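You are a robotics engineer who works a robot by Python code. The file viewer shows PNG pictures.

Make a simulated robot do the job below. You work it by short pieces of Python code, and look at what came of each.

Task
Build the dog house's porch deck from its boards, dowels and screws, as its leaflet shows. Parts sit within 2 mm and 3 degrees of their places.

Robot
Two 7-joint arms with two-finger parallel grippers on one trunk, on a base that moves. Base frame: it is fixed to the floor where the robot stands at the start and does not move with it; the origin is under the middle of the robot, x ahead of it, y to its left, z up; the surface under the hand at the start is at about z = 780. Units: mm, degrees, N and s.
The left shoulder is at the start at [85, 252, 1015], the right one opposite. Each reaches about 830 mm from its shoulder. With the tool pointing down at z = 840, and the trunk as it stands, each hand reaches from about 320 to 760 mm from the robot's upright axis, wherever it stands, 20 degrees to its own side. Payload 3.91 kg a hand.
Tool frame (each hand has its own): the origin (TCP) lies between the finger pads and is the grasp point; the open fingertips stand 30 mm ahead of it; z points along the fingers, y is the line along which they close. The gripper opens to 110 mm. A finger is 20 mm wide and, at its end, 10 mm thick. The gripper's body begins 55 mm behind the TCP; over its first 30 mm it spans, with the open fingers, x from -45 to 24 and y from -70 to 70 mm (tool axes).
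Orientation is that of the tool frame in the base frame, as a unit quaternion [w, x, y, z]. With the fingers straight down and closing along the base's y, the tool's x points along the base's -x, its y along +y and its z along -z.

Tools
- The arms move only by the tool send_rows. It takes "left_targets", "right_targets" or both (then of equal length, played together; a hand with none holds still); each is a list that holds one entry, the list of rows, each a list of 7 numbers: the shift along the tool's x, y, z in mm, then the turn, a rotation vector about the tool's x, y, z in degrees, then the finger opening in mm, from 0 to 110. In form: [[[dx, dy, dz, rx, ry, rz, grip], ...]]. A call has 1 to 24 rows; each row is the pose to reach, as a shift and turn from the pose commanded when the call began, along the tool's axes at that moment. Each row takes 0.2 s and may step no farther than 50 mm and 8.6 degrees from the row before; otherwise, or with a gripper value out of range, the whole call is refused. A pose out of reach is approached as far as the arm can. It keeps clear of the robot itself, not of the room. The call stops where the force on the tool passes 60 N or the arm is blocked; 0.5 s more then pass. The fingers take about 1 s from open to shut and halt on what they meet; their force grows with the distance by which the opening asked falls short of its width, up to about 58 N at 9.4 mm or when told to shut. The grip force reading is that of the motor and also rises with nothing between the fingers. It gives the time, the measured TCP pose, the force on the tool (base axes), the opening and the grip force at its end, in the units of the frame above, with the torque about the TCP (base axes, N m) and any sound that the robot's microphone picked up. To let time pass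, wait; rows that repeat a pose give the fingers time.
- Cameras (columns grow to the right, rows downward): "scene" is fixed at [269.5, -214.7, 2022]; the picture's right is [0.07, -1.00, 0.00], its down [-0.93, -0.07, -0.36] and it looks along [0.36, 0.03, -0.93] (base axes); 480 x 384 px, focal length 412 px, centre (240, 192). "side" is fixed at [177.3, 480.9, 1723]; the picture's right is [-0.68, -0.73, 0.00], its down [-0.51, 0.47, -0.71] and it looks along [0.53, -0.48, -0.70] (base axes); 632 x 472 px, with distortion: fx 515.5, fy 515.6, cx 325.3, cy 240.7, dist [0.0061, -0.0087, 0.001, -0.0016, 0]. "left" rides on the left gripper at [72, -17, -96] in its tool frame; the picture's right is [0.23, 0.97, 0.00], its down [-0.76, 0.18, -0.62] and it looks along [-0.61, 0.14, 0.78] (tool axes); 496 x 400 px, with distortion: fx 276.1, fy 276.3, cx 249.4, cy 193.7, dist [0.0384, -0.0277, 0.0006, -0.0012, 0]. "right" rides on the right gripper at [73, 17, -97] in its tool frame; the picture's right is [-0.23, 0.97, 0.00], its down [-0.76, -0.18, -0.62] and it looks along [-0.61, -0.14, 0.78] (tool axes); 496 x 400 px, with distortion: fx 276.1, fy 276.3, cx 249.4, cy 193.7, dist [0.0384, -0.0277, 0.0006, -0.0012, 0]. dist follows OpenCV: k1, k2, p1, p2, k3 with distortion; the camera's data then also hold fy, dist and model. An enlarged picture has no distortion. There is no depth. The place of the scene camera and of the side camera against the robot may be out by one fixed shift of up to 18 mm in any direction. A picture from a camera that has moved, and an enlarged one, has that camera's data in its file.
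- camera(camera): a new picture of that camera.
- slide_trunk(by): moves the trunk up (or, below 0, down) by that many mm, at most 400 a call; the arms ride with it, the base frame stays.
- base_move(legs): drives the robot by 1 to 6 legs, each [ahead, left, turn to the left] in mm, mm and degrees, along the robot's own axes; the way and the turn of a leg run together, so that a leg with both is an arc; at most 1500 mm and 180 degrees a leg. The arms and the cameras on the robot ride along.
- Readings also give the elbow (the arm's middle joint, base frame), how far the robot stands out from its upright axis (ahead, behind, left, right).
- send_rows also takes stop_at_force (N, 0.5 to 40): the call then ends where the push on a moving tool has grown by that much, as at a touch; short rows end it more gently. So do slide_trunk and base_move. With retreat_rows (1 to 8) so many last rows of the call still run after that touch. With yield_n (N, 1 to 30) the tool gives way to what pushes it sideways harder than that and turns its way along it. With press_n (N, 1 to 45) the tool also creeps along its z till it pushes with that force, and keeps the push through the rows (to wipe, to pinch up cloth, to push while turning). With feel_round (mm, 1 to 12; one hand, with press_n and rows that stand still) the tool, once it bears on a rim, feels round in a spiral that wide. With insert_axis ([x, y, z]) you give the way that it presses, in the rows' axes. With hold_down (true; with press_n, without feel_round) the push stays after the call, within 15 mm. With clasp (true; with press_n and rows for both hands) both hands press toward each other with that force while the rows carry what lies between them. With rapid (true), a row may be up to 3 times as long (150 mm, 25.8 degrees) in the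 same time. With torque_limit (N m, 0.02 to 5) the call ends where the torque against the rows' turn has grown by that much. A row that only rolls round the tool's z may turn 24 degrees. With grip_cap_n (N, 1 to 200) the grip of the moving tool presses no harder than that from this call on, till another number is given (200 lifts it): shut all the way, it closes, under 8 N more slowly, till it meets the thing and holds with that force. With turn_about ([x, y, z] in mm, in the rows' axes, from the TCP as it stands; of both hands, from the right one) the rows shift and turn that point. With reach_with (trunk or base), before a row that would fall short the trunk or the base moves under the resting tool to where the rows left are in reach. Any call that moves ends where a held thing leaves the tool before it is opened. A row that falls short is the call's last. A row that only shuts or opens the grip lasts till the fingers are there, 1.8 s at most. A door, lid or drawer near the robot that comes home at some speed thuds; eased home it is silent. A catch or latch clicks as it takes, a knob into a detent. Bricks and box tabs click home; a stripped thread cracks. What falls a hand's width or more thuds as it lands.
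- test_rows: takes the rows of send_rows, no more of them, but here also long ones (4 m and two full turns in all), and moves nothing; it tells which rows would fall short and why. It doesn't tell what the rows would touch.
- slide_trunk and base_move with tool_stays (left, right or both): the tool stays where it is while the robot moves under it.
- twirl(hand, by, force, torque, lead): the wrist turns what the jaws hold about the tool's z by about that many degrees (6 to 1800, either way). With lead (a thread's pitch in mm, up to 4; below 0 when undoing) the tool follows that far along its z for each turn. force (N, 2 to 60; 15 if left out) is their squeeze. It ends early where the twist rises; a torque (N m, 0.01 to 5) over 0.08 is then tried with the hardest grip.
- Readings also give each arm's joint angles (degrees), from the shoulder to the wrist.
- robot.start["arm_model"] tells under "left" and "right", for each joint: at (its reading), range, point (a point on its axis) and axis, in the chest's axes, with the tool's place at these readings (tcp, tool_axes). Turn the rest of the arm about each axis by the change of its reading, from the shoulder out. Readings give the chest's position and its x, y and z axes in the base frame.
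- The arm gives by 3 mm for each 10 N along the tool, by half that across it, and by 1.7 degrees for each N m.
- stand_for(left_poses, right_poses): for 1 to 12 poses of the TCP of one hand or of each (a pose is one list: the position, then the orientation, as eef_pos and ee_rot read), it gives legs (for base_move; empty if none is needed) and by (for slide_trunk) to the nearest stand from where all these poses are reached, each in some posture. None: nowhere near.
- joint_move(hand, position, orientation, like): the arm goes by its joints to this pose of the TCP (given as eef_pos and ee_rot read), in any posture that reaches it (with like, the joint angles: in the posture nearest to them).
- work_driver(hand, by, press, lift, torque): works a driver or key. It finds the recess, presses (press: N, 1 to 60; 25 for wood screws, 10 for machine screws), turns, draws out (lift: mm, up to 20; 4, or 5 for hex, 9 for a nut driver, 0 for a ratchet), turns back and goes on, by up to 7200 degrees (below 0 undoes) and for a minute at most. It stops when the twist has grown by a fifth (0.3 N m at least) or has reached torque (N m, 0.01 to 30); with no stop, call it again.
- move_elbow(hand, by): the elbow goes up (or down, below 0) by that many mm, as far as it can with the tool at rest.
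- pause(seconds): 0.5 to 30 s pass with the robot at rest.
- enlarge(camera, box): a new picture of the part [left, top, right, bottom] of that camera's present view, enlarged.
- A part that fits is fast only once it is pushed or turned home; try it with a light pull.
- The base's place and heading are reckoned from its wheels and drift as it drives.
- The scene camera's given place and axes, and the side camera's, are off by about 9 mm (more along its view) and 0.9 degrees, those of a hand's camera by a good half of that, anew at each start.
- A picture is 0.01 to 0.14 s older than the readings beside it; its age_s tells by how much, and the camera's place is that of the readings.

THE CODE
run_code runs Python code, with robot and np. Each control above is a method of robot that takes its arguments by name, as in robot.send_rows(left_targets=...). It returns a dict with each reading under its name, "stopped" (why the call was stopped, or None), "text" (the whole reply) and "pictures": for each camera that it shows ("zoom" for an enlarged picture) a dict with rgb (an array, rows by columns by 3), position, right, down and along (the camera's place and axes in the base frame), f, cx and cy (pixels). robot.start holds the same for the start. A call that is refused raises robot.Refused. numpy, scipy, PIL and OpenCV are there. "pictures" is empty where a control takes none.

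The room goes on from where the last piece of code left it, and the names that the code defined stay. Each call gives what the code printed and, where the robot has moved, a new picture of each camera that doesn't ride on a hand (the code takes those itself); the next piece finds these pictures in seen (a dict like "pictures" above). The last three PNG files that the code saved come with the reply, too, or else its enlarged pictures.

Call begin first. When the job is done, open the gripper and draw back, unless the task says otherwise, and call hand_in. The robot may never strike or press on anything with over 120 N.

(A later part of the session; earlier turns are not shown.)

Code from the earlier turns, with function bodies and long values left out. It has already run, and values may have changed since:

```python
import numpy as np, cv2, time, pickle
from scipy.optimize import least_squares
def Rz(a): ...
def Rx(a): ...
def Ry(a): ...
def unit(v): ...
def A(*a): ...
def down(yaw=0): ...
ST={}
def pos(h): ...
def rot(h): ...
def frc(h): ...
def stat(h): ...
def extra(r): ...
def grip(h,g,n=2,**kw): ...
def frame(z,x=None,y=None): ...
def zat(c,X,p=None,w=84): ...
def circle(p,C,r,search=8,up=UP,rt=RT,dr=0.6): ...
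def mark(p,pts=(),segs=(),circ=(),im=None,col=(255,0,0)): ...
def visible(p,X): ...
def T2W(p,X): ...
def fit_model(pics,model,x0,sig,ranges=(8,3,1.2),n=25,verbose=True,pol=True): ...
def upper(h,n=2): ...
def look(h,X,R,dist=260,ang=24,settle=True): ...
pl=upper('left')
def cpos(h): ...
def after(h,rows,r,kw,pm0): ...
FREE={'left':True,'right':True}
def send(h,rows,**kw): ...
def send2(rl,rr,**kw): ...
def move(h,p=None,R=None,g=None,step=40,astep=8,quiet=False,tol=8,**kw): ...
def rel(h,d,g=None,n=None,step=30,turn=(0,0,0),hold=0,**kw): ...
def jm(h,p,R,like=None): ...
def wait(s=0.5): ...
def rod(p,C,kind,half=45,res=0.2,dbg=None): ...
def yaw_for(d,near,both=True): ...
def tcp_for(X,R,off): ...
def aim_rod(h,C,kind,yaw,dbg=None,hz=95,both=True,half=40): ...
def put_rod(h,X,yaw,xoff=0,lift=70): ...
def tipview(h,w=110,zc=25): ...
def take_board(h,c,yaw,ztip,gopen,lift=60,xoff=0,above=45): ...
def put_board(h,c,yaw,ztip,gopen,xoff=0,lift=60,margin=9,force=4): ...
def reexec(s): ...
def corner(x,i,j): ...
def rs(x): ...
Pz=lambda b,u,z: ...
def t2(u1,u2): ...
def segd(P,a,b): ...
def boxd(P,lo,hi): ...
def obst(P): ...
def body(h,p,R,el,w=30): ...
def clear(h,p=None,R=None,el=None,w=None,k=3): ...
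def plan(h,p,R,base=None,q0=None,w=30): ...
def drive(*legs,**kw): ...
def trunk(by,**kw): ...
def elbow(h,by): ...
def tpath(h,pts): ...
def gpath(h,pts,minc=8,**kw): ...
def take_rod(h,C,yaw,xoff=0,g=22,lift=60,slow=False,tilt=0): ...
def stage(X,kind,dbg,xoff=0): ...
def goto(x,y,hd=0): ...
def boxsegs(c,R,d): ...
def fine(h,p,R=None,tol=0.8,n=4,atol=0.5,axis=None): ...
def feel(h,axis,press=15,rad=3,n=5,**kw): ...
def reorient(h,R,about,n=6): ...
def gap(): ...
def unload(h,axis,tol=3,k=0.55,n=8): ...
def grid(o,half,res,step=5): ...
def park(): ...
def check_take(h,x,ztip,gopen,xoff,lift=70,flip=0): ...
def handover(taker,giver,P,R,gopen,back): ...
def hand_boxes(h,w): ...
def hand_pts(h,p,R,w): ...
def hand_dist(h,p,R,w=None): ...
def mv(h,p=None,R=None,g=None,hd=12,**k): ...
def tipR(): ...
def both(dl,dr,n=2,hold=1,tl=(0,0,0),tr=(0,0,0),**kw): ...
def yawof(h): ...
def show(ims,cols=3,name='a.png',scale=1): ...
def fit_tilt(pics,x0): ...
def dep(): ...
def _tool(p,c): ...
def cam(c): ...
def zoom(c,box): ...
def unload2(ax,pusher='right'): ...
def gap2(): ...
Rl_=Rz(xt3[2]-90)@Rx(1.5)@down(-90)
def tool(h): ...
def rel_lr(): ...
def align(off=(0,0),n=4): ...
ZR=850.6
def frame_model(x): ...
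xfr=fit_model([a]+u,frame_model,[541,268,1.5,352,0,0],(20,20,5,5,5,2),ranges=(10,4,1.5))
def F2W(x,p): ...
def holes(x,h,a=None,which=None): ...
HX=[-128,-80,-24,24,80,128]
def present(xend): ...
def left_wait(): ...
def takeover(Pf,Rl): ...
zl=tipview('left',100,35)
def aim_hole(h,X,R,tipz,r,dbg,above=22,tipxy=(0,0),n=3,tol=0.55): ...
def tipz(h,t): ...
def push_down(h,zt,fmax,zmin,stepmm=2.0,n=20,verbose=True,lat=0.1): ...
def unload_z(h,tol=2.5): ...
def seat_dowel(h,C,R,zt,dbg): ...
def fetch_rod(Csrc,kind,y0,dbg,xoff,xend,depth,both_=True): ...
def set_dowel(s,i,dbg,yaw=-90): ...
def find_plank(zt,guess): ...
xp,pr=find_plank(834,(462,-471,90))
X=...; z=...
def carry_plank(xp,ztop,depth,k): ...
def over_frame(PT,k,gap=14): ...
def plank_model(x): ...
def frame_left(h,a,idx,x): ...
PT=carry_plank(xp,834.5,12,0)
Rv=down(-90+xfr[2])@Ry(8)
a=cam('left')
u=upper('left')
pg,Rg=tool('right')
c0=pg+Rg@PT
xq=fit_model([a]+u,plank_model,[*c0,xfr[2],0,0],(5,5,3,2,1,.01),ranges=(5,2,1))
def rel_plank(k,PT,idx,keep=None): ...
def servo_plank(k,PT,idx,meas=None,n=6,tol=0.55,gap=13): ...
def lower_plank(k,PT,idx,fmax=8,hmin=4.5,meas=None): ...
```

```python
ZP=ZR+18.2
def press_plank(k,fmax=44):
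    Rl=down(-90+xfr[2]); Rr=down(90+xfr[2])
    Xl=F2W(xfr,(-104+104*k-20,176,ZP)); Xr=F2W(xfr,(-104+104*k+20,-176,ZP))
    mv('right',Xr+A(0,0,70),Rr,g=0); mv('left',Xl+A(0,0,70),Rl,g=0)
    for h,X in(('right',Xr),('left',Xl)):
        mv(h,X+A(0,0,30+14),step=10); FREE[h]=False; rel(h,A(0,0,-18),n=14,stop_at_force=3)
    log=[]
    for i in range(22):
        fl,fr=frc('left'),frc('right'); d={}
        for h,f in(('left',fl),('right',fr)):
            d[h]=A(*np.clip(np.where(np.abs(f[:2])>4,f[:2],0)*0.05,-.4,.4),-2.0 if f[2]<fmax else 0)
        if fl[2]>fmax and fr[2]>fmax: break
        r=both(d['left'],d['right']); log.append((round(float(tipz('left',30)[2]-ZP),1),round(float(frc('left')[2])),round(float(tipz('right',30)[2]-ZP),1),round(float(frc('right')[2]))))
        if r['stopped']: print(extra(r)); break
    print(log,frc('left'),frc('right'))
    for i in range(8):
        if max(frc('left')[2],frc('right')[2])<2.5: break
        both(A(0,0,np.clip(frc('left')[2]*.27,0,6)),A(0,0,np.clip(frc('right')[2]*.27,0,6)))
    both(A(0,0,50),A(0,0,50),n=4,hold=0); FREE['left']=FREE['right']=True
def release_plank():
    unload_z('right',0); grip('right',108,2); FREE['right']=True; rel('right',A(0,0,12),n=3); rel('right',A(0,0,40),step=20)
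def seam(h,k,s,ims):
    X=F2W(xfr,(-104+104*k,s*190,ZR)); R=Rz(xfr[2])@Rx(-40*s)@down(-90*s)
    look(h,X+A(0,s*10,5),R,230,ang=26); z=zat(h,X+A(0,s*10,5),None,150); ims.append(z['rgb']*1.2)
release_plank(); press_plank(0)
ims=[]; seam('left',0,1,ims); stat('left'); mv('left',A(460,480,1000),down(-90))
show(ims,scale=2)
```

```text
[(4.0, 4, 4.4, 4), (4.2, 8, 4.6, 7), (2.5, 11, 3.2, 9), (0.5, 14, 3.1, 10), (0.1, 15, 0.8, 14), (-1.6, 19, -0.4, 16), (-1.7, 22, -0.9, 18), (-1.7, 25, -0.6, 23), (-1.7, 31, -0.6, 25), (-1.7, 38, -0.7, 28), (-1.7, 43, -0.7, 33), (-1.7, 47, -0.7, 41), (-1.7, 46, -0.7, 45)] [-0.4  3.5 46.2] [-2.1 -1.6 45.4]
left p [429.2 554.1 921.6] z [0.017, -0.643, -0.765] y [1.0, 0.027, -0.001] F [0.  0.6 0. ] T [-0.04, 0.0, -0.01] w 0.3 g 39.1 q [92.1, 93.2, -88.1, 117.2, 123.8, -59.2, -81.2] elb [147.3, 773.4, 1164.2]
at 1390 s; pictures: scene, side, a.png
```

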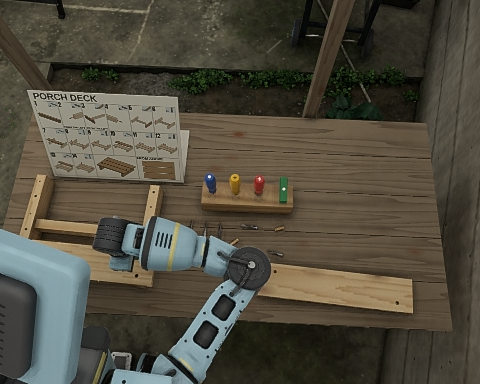

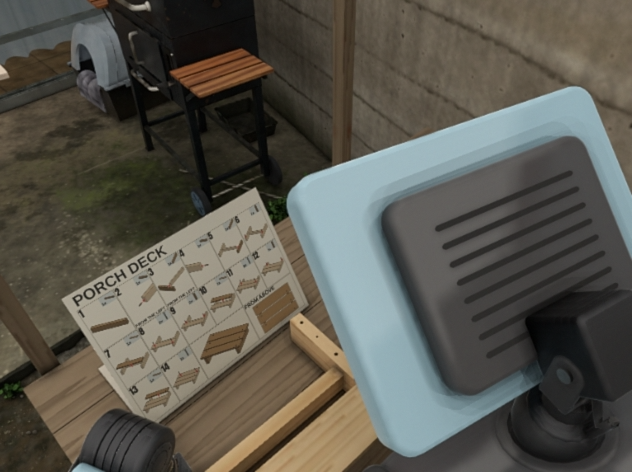

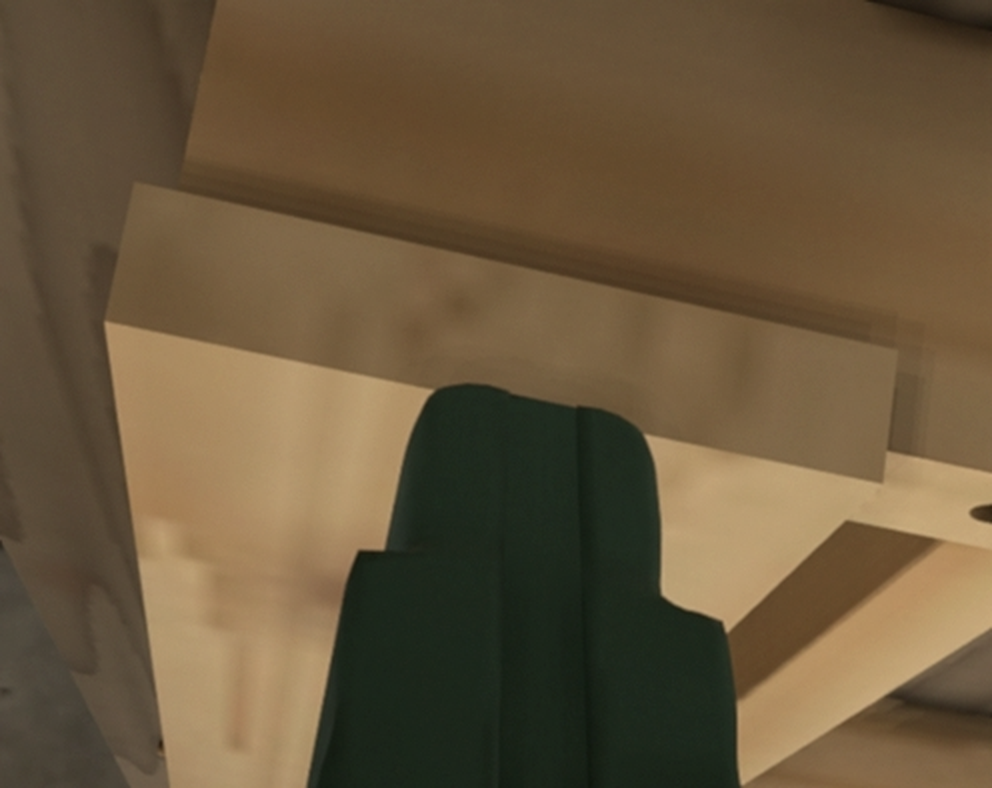

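```python
dbg=[]
Pf,Rl=fetch_rod((595,-30),'s',0,dbg,7,32,16,both_=False)
dbg.append(tipview('right',130,22))
takeover(Pf,Rl)
zl=tipview('left',110,45); dbg.append(mark(zl,segs=[(T2W(zl,(0,0,14)),T2W(zl,(0,0,64)))]))
mv('left',A(500,280,1010),down(0)); 
Rv=Rx(55)@down(90); X=pos('left')+A(0,0,-42)
look('right',X,Rv,220,ang=25); z=zat('right',X,None,110); pl,Rl_=tool('left')
dbg.append(mark(z,segs=[(pl+Rl_@A(0,0,14),pl+Rl_@A(0,0,64)),(pl+Rl_@A(-10,-14,30),pl+Rl_@A(10,-14,30))]))
show(dbg,3,scale=1.25); stat('right')
```

```text
!! move right stopped: None err 1.1 45.7 | right hand out of reach, approached as far as the arm can: row 8 (row 8: joint 6, 7 at its end (1 is at the shoulder); short by 1.0 mm and 5.0 degrees) / right joints allow a turn about the tool's z of: [0.0, -360.0]
Traceback (most recent call last):
  File "code111", line 3, in <module>
    Pf,Rl=fetch_rod((595,-30),'s',0,dbg,7,32,16,both_=False)
          ~~~~~~~~~^^^^^^^^^^^^^^^^^^^^^^^^^^^^^^^^^^^^^^^^^
  File "code105", line 6, in fetch_rod
    C,d,yaw=aim_rod('right',A(Csrc[0],Csrc[1],784),kind,y0,dbg,hz=100,both=both_); print(C,d,yaw,clear('right'))
            ~~~~~~~^^^^^^^^^^^^^^^^^^^^^^^^^^^^^^^^^^^^^^^^^^^^^^^^^^^^^^^^^^^^^^
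RuntimeError: move failed
at 1402 s; pictures: scene, side, 2004_zoom.png
```

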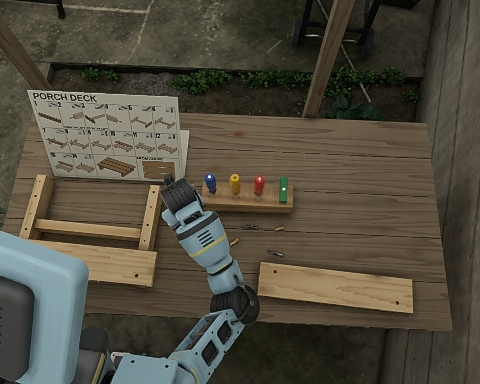

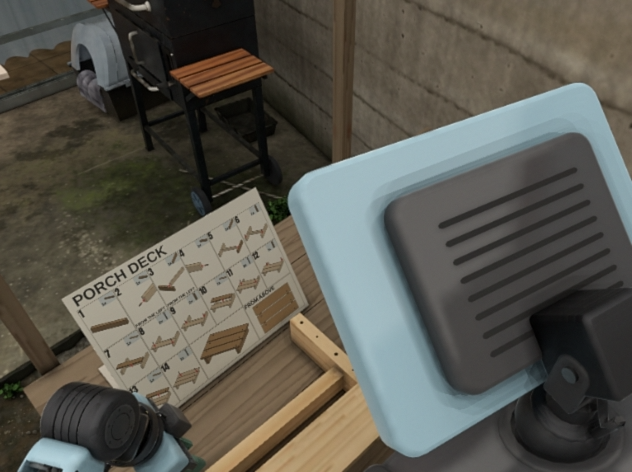

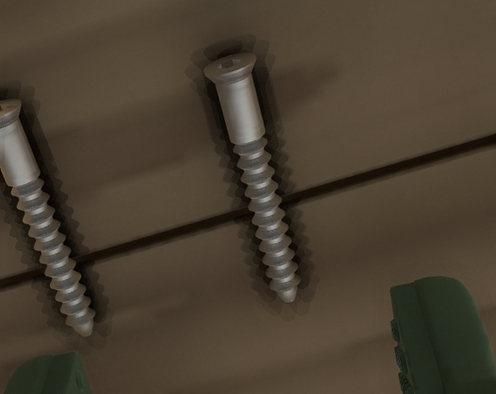

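```python
stat('right'); print(clear('right'))
mv('right',A(590,-30,900),down(-60)); mv('right',A(590,-30,900),down(0))
def fetch_rod(Csrc,kind,y0,dbg,xoff,xend,depth):
    if pos('left')[2]<950: rel('left',A(0,0,960-pos('left')[2]),step=25)
    left_wait()
    gpath('right',[(A(min(Csrc[0],590),min(Csrc[1],0),985),down(y0))])
    C,d,yaw=aim_rod('right',A(Csrc[0],Csrc[1],784),kind,y0,dbg,hz=100); print(C,d,yaw,clear('right'))
    assert abs(yaw-y0)<45
    if kind=='s': assert d@down(yaw)[:,0]<0, 'screw the other way round'
    P_=tcp_for(A(C[0],C[1],811),down(yaw),[xoff,0,0]); c=clear('right',P_,down(yaw),np.array(ST['right_elbow'])-A(0,0,30),22); assert c[0][0]>8, c
    take_rod('right',C,yaw,xoff=xoff,lift=150)
    Rr=present(xend)
    pr_,Rr_=tool('right'); end=pr_+Rr_@A(xend,0,26.8); Rl=frame(-Rr_[:,0],x=Rr_[:,2])
    Pl=end-Rl[:,2]*(30+12); mv('left',Pl-Rl[:,2]*30,Rl); mv('left',Pl,Rl,step=10); fine('left',Pl,Rl)
    zl=tipview('left',130,45); dbg.append(mark(zl,segs=[(pr_+Rr_@A(0,0,26.8),end)]))
    return end-Rl[:,2]*(30-depth),Rl
dbg=[]
Pf,Rl=fetch_rod((595,-30),'s',0,dbg,7,32,16)
dbg.append(tipview('right',130,22))
show(dbg,3,scale=1.25)
```

```text
right p [594.1 -27.2 884.3] z [0.0, 0.004, -1.0] y [0.739, -0.674, -0.003] F [ 0.3 -0.5 -0.1] T [0.02, 0.01, 0.02] w 43.9 g 0.1 q [66.5, 26.5, -36.9, 97.0, 47.9, -115.1, 172.6] elb [360.8, -199.0, 962.6]
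[(28, 'blue', 'hand'), (37, 'rack', 'hand'), (78, 'yellow', 'hand')]
at [592.4 -30.7 983.3] elb [395.8, -261.8, 1106.0] [(77, 'blue', 'hand'), (96, 'yellow', 'hand'), (133, 'rack', 'hand')]
[596.29 -28.27 784.  ] [ 1.    0.03 -0.  ] 1.966475360540727 [(31, 'blue', 'hand'), (55, 'rack', 'hand'), (64, 'yellow', 'hand')]
took right touch z 810.4 w 5.3 5.3 g 57.9 F [0.4 0.1 1.6]
at 1430 s; pictures: scene, side, a.png
```

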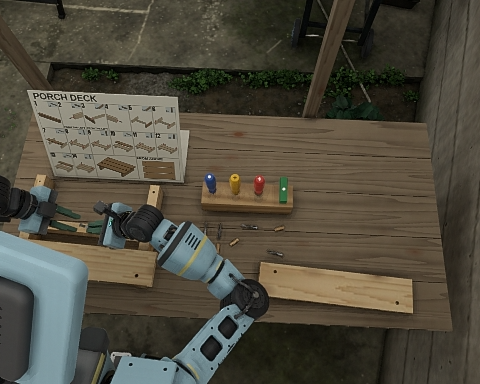

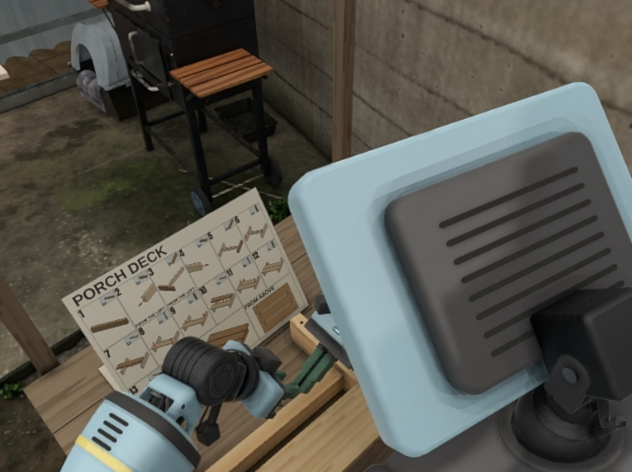

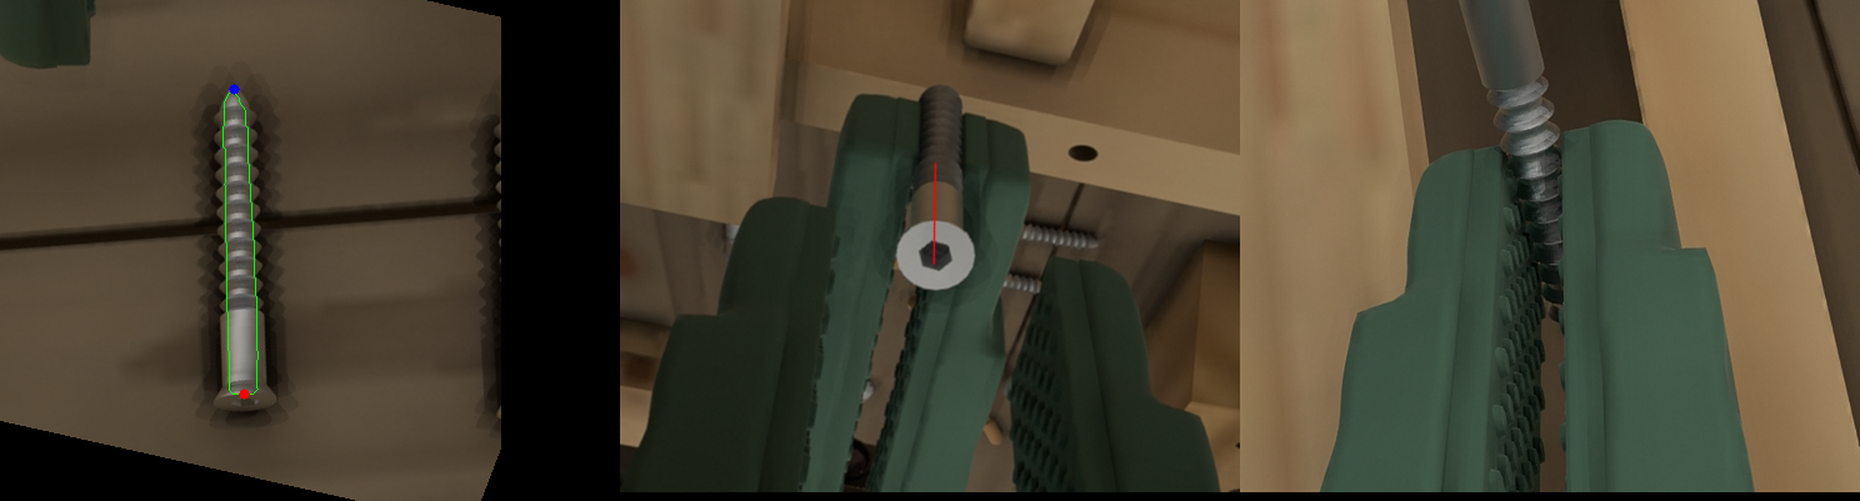

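```python
takeover(Pf,Rl)
dbg=[]; zl=tipview('left',110,45); dbg.append(mark(zl,segs=[(T2W(zl,(0,0,14)),T2W(zl,(0,0,64)))]))
mv('left',A(500,300,1010),down(0))
Rv=Rx(45)@down(90); X=pos('left')+A(0,0,-42)
mv('right',A(500,20,1000),down(30))
look('right',X,Rv,260,ang=34); z=zat('right',X,None,100); pl,Rl_=tool('left')
dbg.append(mark(z,segs=[(pl+Rl_@A(0,0,14),pl+Rl_@A(0,0,64)),(pl+Rl_@A(-10,-14,30),pl+Rl_@A(10,-14,30))]))
show(dbg,3,scale=1.6); stat('right')
```

```text
left w 8.6 [-1.4  0.9 -0.1] [0.8 0.9 0.9]
right p [496.6 165.6 999.8] z [0.002, 0.707, -0.707] y [-1.0, 0.002, -0.001] F [-0.6  0.1  0. ] T [-0.03, 0.02, -0.01] w 26.2 g 0.0 q [86.7, 38.0, -65.5, 119.7, 86.9, -62.8, -16.3] elb [392.1, -248.8, 1054.8]
at 1450 s; pictures: scene, side, a.png
```

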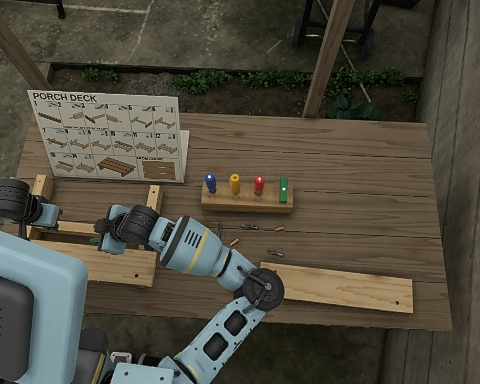

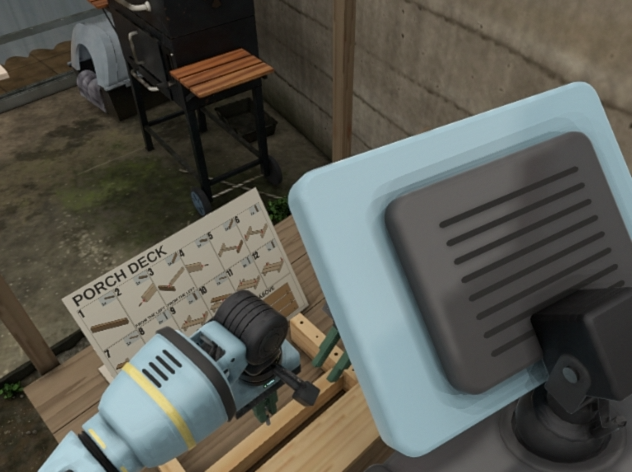

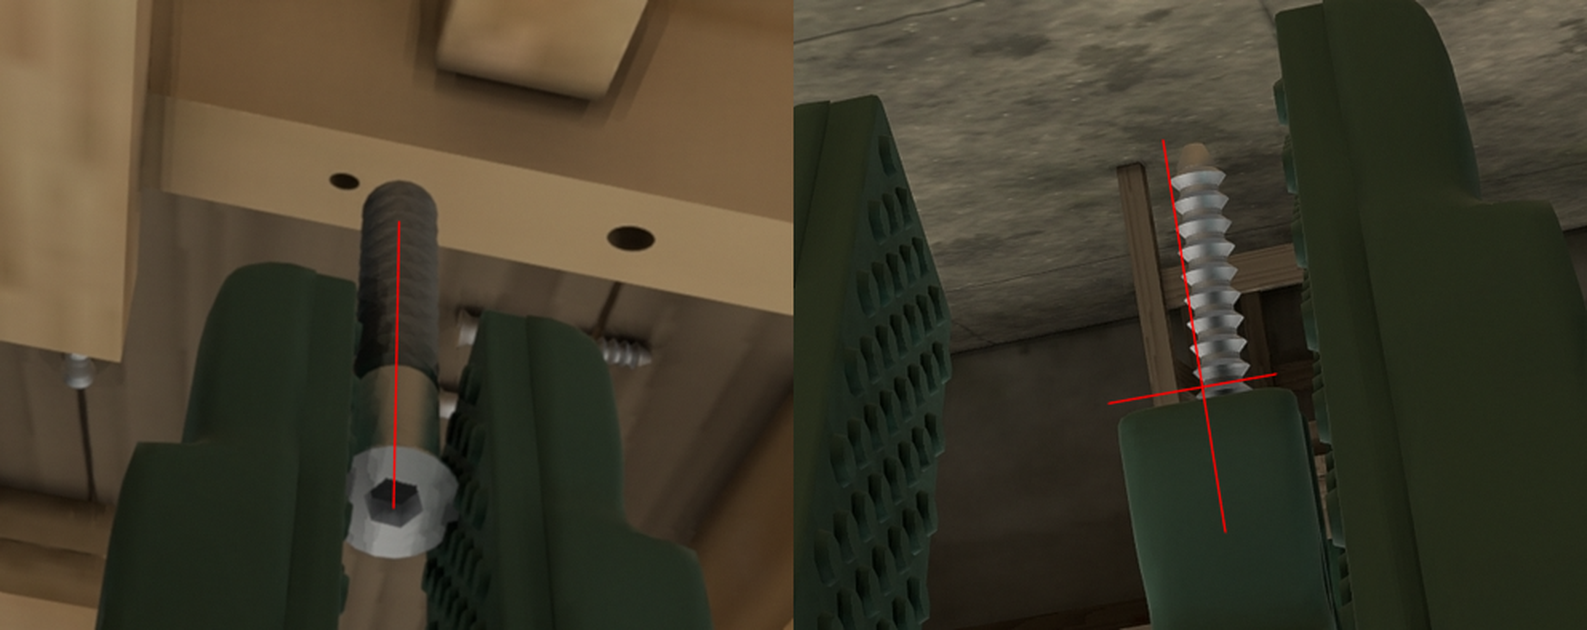

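```python
import time, inspect
print(stat('left'), stat('right'))
```

```text
left p [ 500.3  299.  1010.2] z [-0.004, 0.004, -1.0] y [-0.002, 1.0, 0.004] F [-0.7 -0.3  1.1] T [0.04, 0.01, -0.01] w 8.6 g 58.3 q [116.2, 33.6, -87.8, 115.7, 93.9, -92.6, 82.5] elb [431.2, 595.4, 1189.4]
right p [496.6 165.6 999.8] z [0.002, 0.707, -0.707] y [-1.0, 0.002, -0.001] F [-0.6  0.1  0. ] T [-0.03, 0.02, -0.01] w 26.2 g 0.0 q [86.7, 38.0, -65.5, 119.7, 86.9, -62.8, -16.3] elb [392.1, -248.8, 1054.8]
None None
at 1450 s; pictures: none, as the robot has not moved
```

```python
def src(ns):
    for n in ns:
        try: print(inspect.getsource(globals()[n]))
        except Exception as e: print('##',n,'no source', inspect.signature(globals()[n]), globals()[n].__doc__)
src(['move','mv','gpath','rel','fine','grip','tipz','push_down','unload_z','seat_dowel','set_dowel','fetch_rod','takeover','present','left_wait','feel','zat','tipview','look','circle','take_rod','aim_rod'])
```

```text
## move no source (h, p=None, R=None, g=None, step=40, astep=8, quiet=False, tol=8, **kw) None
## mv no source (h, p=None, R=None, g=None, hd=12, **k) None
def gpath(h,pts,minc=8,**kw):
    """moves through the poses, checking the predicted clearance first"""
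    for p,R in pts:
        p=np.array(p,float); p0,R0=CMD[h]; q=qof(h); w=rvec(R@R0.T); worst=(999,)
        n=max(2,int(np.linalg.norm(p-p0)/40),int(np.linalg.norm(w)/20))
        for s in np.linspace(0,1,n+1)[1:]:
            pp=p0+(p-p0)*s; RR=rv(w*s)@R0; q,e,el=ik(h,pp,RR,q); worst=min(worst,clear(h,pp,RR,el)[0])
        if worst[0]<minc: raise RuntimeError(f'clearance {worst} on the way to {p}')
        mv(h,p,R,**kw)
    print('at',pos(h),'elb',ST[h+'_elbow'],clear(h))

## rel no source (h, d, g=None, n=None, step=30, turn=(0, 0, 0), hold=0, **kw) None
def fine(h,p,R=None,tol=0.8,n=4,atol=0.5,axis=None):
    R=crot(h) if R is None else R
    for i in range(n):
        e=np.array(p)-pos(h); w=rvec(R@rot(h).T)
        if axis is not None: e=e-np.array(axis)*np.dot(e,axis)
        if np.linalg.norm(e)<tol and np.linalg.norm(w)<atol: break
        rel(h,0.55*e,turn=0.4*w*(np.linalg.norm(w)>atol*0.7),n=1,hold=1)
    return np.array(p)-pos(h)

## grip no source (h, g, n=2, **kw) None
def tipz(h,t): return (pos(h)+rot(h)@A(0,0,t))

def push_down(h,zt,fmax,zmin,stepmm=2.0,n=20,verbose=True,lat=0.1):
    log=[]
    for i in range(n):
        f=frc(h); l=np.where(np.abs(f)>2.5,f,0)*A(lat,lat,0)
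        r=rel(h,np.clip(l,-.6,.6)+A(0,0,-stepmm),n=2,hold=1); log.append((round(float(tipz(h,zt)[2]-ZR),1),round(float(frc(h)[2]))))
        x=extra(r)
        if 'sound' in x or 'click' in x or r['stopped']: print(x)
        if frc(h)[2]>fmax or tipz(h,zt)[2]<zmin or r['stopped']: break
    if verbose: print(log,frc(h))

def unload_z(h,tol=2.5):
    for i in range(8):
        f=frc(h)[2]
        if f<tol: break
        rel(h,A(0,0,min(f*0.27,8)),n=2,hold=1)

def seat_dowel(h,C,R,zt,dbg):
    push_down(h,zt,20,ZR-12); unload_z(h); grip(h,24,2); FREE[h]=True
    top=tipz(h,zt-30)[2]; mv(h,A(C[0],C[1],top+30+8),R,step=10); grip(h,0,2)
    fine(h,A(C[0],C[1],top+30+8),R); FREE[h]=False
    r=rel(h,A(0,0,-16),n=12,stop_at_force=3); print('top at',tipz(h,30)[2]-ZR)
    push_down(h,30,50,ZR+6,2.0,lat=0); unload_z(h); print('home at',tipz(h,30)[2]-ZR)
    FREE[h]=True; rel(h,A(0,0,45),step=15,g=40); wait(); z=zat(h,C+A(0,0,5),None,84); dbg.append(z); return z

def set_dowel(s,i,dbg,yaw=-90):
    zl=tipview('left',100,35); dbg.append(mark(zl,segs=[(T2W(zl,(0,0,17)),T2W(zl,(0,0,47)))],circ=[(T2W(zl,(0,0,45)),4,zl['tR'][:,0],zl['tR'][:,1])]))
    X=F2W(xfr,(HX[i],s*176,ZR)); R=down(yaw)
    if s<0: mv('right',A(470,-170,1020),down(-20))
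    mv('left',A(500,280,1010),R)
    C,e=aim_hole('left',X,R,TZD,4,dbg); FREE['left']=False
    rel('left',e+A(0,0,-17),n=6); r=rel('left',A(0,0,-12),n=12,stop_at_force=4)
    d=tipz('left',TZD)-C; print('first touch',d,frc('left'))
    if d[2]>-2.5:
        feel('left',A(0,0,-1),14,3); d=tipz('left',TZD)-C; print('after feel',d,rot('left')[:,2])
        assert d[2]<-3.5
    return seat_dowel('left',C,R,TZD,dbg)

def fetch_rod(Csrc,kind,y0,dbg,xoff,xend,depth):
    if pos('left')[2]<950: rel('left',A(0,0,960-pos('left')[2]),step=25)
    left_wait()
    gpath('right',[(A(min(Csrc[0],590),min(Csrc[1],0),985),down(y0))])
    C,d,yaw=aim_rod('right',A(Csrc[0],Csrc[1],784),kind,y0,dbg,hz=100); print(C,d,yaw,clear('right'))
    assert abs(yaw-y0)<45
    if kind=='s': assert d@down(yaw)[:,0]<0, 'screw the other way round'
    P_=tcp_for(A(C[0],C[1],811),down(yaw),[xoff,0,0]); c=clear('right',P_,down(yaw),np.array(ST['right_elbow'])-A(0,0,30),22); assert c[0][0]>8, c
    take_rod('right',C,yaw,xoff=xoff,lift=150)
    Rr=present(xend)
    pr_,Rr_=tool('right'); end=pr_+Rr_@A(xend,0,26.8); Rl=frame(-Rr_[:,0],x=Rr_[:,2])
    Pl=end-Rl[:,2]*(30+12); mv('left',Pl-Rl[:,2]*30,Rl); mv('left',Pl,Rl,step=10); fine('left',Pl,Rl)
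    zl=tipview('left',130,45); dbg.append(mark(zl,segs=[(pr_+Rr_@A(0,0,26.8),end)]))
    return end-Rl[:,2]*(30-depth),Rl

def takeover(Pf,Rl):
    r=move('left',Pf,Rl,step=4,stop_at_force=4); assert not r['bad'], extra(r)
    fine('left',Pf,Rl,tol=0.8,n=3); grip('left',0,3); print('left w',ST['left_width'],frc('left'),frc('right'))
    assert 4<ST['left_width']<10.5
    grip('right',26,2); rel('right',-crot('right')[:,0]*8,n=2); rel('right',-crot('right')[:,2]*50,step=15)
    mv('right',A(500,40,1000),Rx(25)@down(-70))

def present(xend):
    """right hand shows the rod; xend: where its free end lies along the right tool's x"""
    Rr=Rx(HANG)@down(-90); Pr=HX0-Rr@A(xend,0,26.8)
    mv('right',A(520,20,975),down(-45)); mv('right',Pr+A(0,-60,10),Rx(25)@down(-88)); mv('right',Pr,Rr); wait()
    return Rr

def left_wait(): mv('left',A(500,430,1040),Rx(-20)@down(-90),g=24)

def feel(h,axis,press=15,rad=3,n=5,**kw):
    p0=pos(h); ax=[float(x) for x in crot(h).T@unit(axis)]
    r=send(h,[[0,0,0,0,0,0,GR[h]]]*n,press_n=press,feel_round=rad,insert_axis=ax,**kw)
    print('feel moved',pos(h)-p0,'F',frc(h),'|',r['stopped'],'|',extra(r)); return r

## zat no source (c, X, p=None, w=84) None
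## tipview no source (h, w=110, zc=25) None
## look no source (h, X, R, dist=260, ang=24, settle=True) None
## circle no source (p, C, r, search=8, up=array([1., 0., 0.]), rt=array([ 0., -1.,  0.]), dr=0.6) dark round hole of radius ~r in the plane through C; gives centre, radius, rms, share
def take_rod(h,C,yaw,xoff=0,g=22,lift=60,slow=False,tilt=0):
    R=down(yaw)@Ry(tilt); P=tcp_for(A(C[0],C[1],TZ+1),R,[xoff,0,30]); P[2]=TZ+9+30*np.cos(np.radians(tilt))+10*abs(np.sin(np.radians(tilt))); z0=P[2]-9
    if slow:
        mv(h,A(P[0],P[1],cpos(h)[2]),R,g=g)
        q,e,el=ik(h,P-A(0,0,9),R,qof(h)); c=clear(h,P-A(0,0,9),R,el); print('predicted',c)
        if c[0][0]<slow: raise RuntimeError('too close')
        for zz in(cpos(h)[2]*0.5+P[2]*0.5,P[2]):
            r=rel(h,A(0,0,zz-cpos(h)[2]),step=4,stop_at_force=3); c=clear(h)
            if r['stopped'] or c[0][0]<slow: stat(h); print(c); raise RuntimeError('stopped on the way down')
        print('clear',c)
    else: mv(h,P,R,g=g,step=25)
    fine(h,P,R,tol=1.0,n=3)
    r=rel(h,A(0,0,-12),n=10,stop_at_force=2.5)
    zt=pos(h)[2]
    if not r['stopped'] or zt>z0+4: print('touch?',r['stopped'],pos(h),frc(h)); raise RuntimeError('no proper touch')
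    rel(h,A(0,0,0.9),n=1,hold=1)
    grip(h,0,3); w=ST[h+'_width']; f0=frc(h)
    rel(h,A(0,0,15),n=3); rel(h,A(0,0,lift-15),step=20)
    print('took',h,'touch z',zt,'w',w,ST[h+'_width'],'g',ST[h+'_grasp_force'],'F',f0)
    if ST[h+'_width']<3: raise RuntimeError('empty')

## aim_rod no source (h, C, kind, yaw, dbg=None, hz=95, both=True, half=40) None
at 1450 s; pictures: none, as the robot has not moved
```

```python
mv('right',A(500,90,1000),Rx(40)@down(90))
mv('right',A(500,20,1000),down(30))
gpath('right',[(A(480,-170,1030),down(0))])
dbg=[]
X=F2W(xfr,(-80,176,ZP)); print(X); R=down(0)
print(tpath('left',[(X+A(0,0,130),R),(X+A(0,0,40),R)]))
mv('left',X+A(0,0,64+70),R); wait()
a=cam('left'); z=zat('left',X,a,140)
show([a,mark(z,circ=[(X,5.5)])],2)
stat('left')
```

```text
at [ 481.2 -169.2 1031.4] elb [260.7, -374.5, 1158.3] [(192, 'blue', 'hand'), (196, 'yellow', 'hand'), (197, 'red', 'hand')]
[457.61 438.33 868.8 ]
ok
left p [ 460.4  436.7 1002. ] z [0.0, -0.002, -1.0] y [-0.004, 1.0, -0.002] F [-0.2  0.  -0.4] T [0.02, -0.02, -0.03] w 8.6 g 57.5 q [113.3, 60.6, -85.8, 130.6, 92.7, -93.2, 70.2] elb [325.4, 714.5, 1174.1]
at 1457 s; pictures: scene, side, a.png
```

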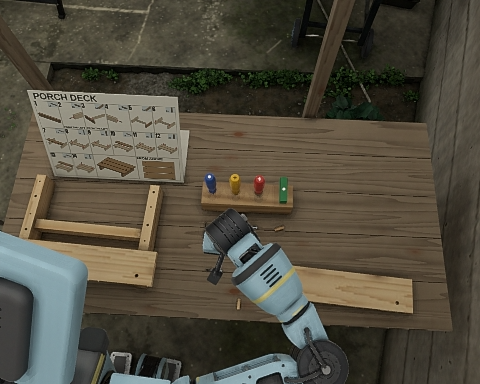

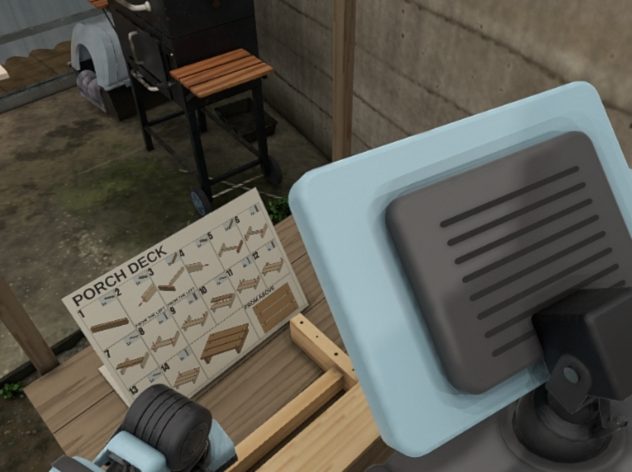

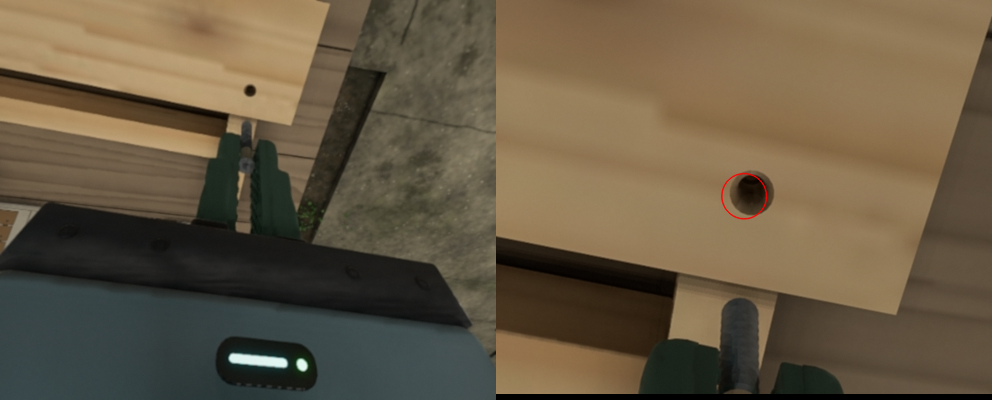

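```python
dbg=[]
R=down(0)@Ry(-2.5); tip=A(3.5,0,64)
C,e=aim_hole('left',X,R,64,5.5,dbg,above=26,tipxy=(3.5,0))
FREE['left']=False
tp=lambda h='left':pos(h)+rot(h)@tip
rel('left',e+A(0,0,-20),n=6); wait(); print(tp()-C)
dbg.append(zat('left',C,None,84))
r=rel('left',A(0,0,-24),n=16,stop_at_force=3); print(r['stopped'],tp()-C,frc('left'))
dbg.append(zat('left',C,None,84))
show(dbg,3)
```

```text
hole [456.32 440.04 868.8 ] 5.44 0.9 left to go [0.43 0.3 ]
[ 0.47 -0.66  8.21]
None [  0.57  -1.26 -16.99] [-0.4  1.3  0. ]
at 1466 s; pictures: scene, side, a.png
```

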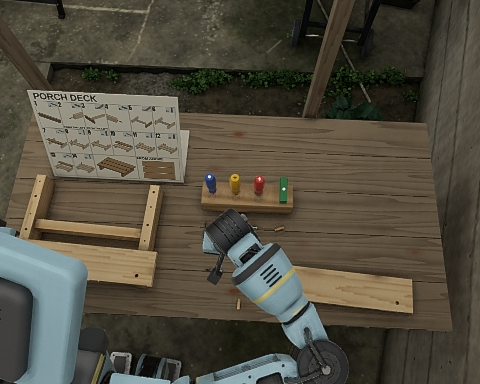

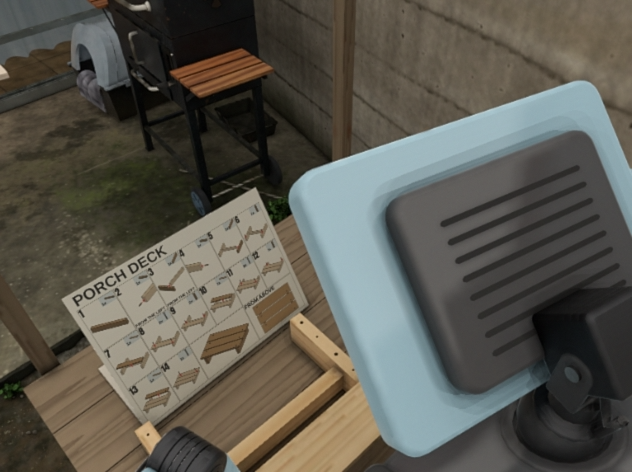

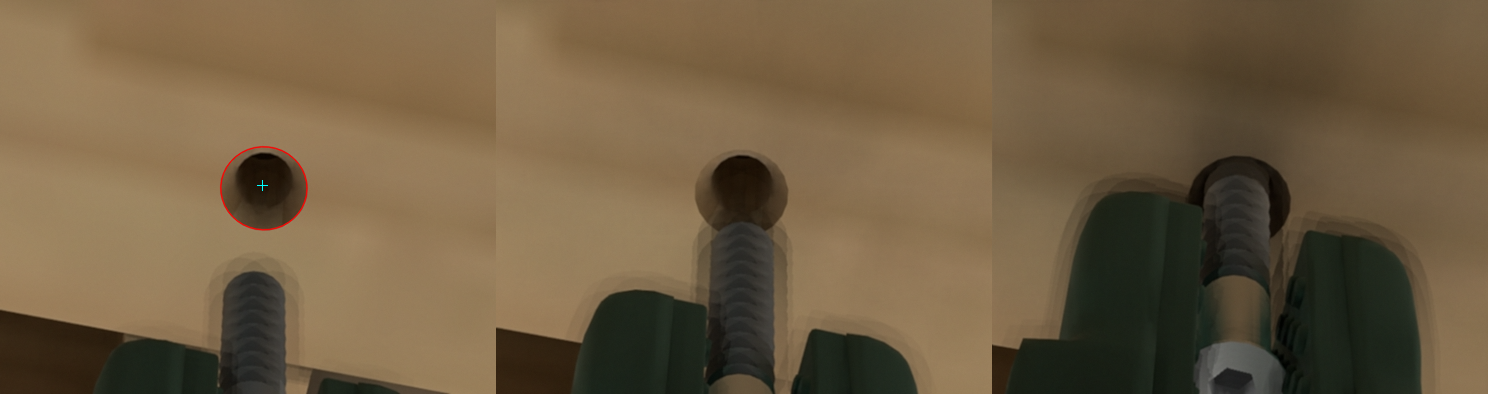

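```python
r=rel('left',A(0,0.5,-10),n=10,stop_at_force=3); print(r['stopped'],tp()-C,frc('left'),extra(r))
dbg=[zat('left',C+A(0,0,15),None,120)]
for i in range(3):
    if frc('left')[2]>7: break
    r=rel('left',A(0,0,-1.2),n=1,hold=1); print(tp()-C,frc('left'))
dbg.append(zat('left',C+A(0,0,15),None,120))
show(dbg,3)
```

```text
stopped in row 8 (left hand): the force on the tool changed by as much as was asked; the commanded pose now lies on the row's line, as far along as the tool got [  0.67   0.24 -22.49] [ 0.8 -0.1 -0.5] left joints allow a turn about the tool's z of: [240.0, -100.0] / stopped in row 8 (left hand): the force on the tool changed by as much as was asked; the commanded pose now lies on the row's line, as far along as the tool got
[  0.67   0.24 -22.59] [0.4 0.4 2.2]
[  0.67   0.34 -22.59] [0.4 0.7 4.7]
[  0.83   0.34 -22.69] [-0.9  1.2  8.1]
at 1469 s; pictures: scene, side, a.png
```

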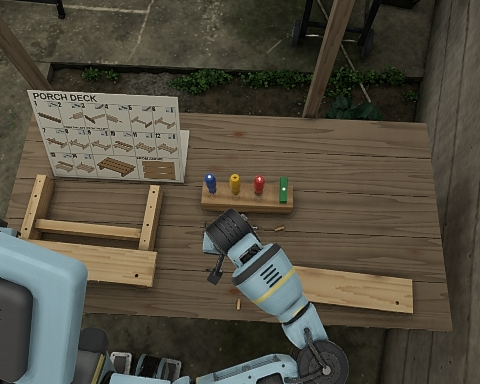

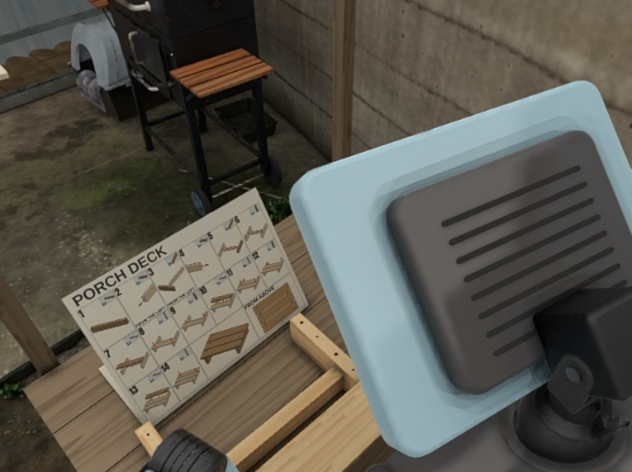

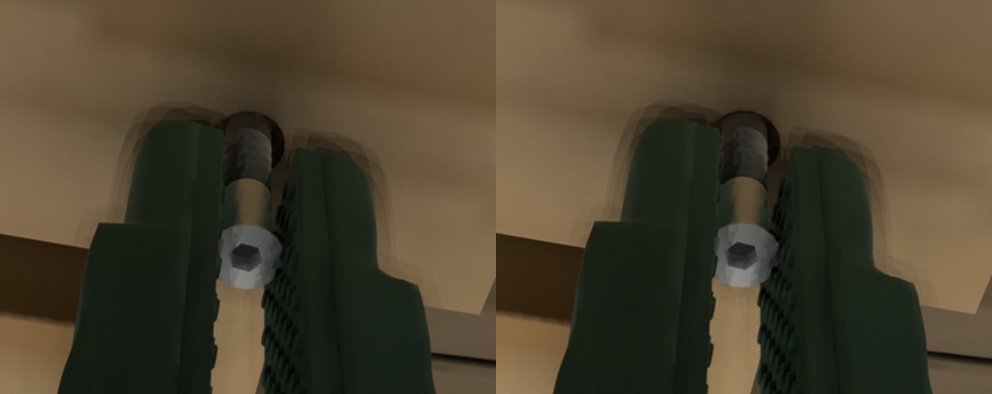

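```python
unload_z('left'); grip('left',26,2); FREE['left']=True
rel('left',A(0,0,30),step=10); wait()
HEAD={}; HOLE={}; HOLE[(0,1)]=C.copy()
a=cam('left'); z=zat('left',C+A(0,0,15),a,140)
show([a,mark(z,circ=[(C+A(0,0,27.5),5),(C,5.5)])],2); stat('left')
```

```text
left p [456.7 440.6 941.2] z [0.042, 0.004, -0.999] y [-0.0, 1.0, 0.004] F [ 0.3 -0.2  0.4] T [0.01, -0.03, -0.03] w 25.4 g 0.1 q [105.5, 61.9, -89.9, 132.3, 80.3, -87.0, 70.9] elb [319.9, 720.6, 1146.8]
at 1472 s; pictures: scene, side, a.png
```

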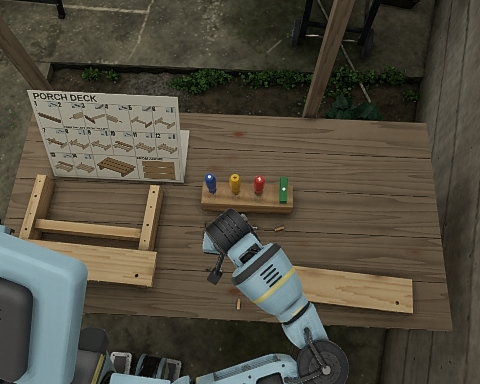

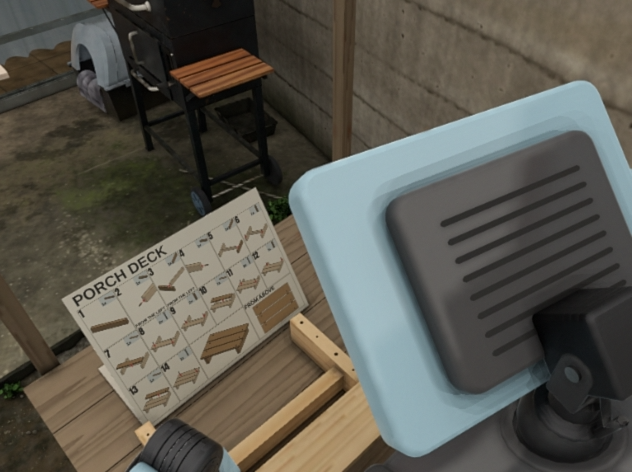

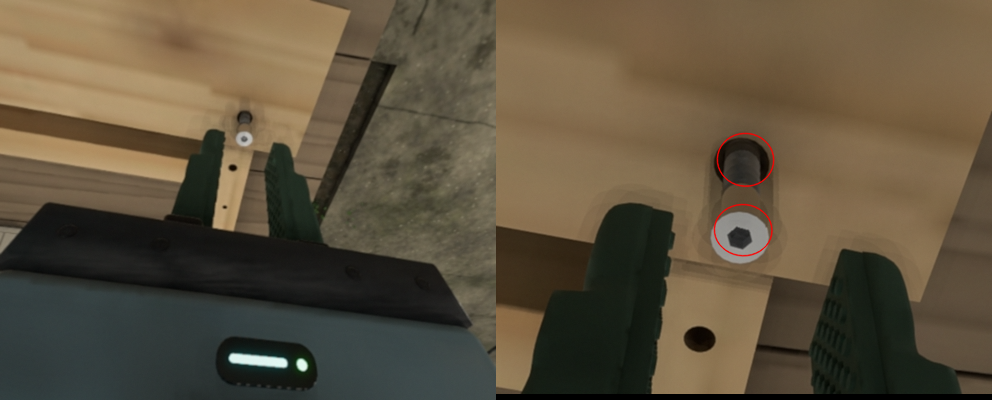

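```python
dbg=[]
rel('left',A(0,0,50),step=25)
Pf,Rl=fetch_rod(A(596,-74,784),'s',0,dbg,7,32,16)
show(dbg,3)
```

```text
at [590.8 -73.5 986.7] elb [372.4, -289.5, 1126.1] [(78, 'blue', 'hand'), (85, 'yellow', 'hand'), (113, 'red', 'hand')]
[593.29 -72.64 784.  ] [1.   0.04 0.  ] 2.133759571831149 [(33, 'blue', 'hand'), (41, 'yellow', 'hand'), (55, 'rack', 'hand')]
took right touch z 810.1 w 5.1 5.1 g 58.0 F [-0.2 -0.2  0.1]
at 1501 s; pictures: scene, side, a.png
```

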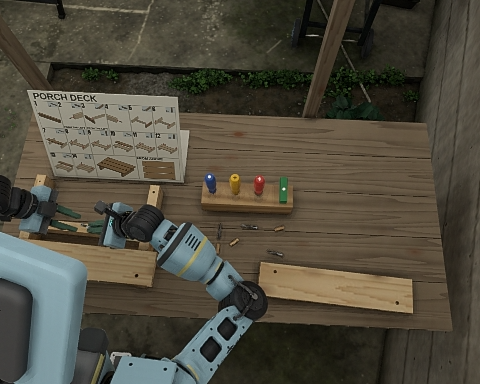

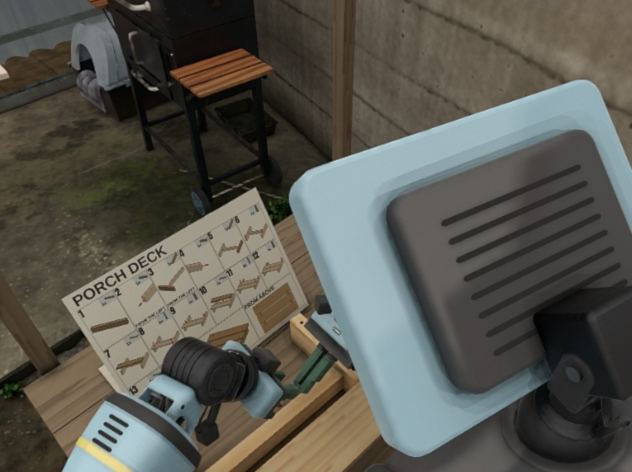

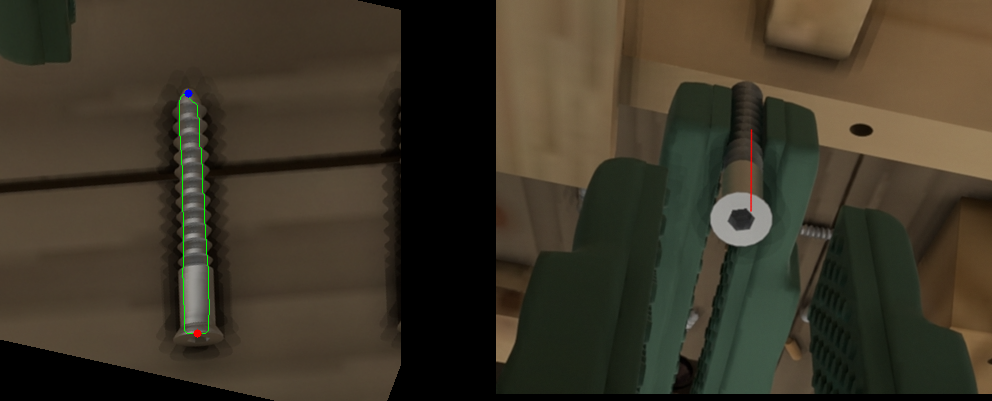

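```python
takeover(Pf,Rl)
mv('right',A(470,-170,1020),down(-20))
X=F2W(xfr,(-128,-176,ZP)); print(X)
mv('left',A(500,280,1020),down(-90))
for y in(0,-30,-60,-90,-120):
    R=down(y)@Ry(-2.5)
    print(y,tpath('left',[(X+A(0,0,140),R),(X+A(0,0,40),R)]))
show([tipview('left',130,40)])
```

```text
left w 8.3 [ 0.   0.2 -0.5] [1.  0.7 0.1]
[419.    85.18 868.8 ]
0 ok
-30 ok
-60 ok
-90 ok
-120 ok
at 1514 s; pictures: scene, side, a.png
```

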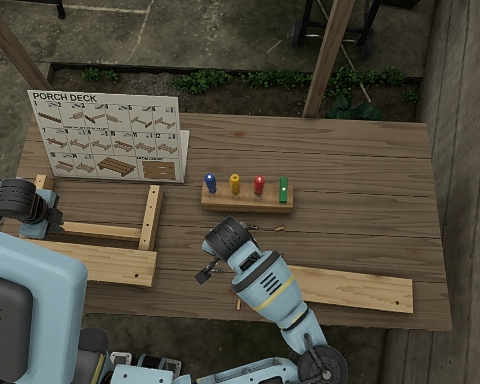

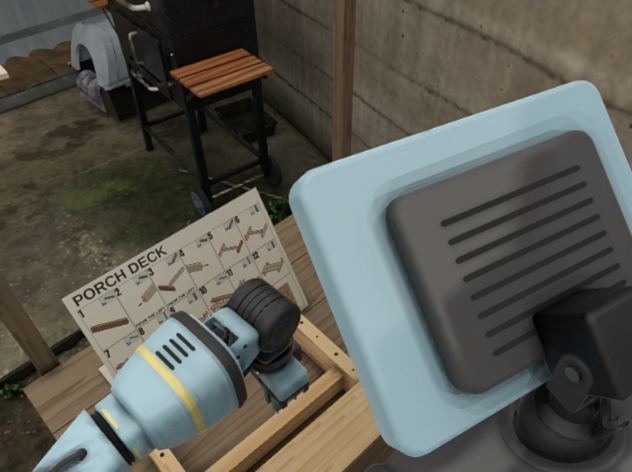

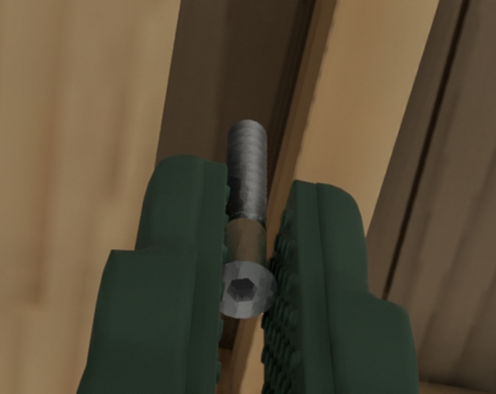

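```python
def put_screw(k,s,dbg,yaw=-60,tipx=3.5):
    X=F2W(xfr,(-104+104*k+24*s,176*s,ZP)); R=down(yaw)@Ry(-2.5); tip=A(tipx,0,64); tp=lambda:pos('left')+rot('left')@tip
    C,e=aim_hole('left',X,R,64,5.5,dbg,above=26,tipxy=(tipx,0)); HOLE[(k,s)]=C.copy()
    FREE['left']=False
    rel('left',e+A(0,0,-20),n=6); wait(); dbg.append(zat('left',C,None,84))
    d=C-tp(); rel('left',A(d[0],d[1],0)*0.5+A(0,0,-2),n=1,hold=1)
    r=rel('left',A(0,0,-32),n=22,stop_at_force=3); d=tp()-C; print(bool(r['stopped']),d,frc('left'))
    dbg.append(zat('left',C+A(0,0,10),None,100))
    if d[2]>-20: print('NOT IN'); return False
    for i in range(4):
        if frc('left')[2]>6: break
        rel('left',A(0,0,-1.2),n=1,hold=1)
    d=tp()-C; print(d,frc('left'))
    unload_z('left'); grip('left',26,2); FREE['left']=True
    rel('left',A(0,0,30),step=10); wait()
    z=zat('left',C+A(0,0,15),None,140); dbg.append(mark(z,circ=[(C+A(0,0,27.5),5),(C,5.5)]))
    rel('left',A(0,0,50),step=25); return True
dbg=[]
mv('left',A(450,150,1020),down(-60))
ok=put_screw(0,-1,dbg); show(dbg,2)
```

```text
hole [417.81  87.02 868.8 ] 5.47 0.92 left to go [-0.23 -0.24]
True [-0.82 -0.37 -4.89] [ 0.3 -0.4  1. ]
NOT IN
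at 1524 s; pictures: scene, side, a.png
```

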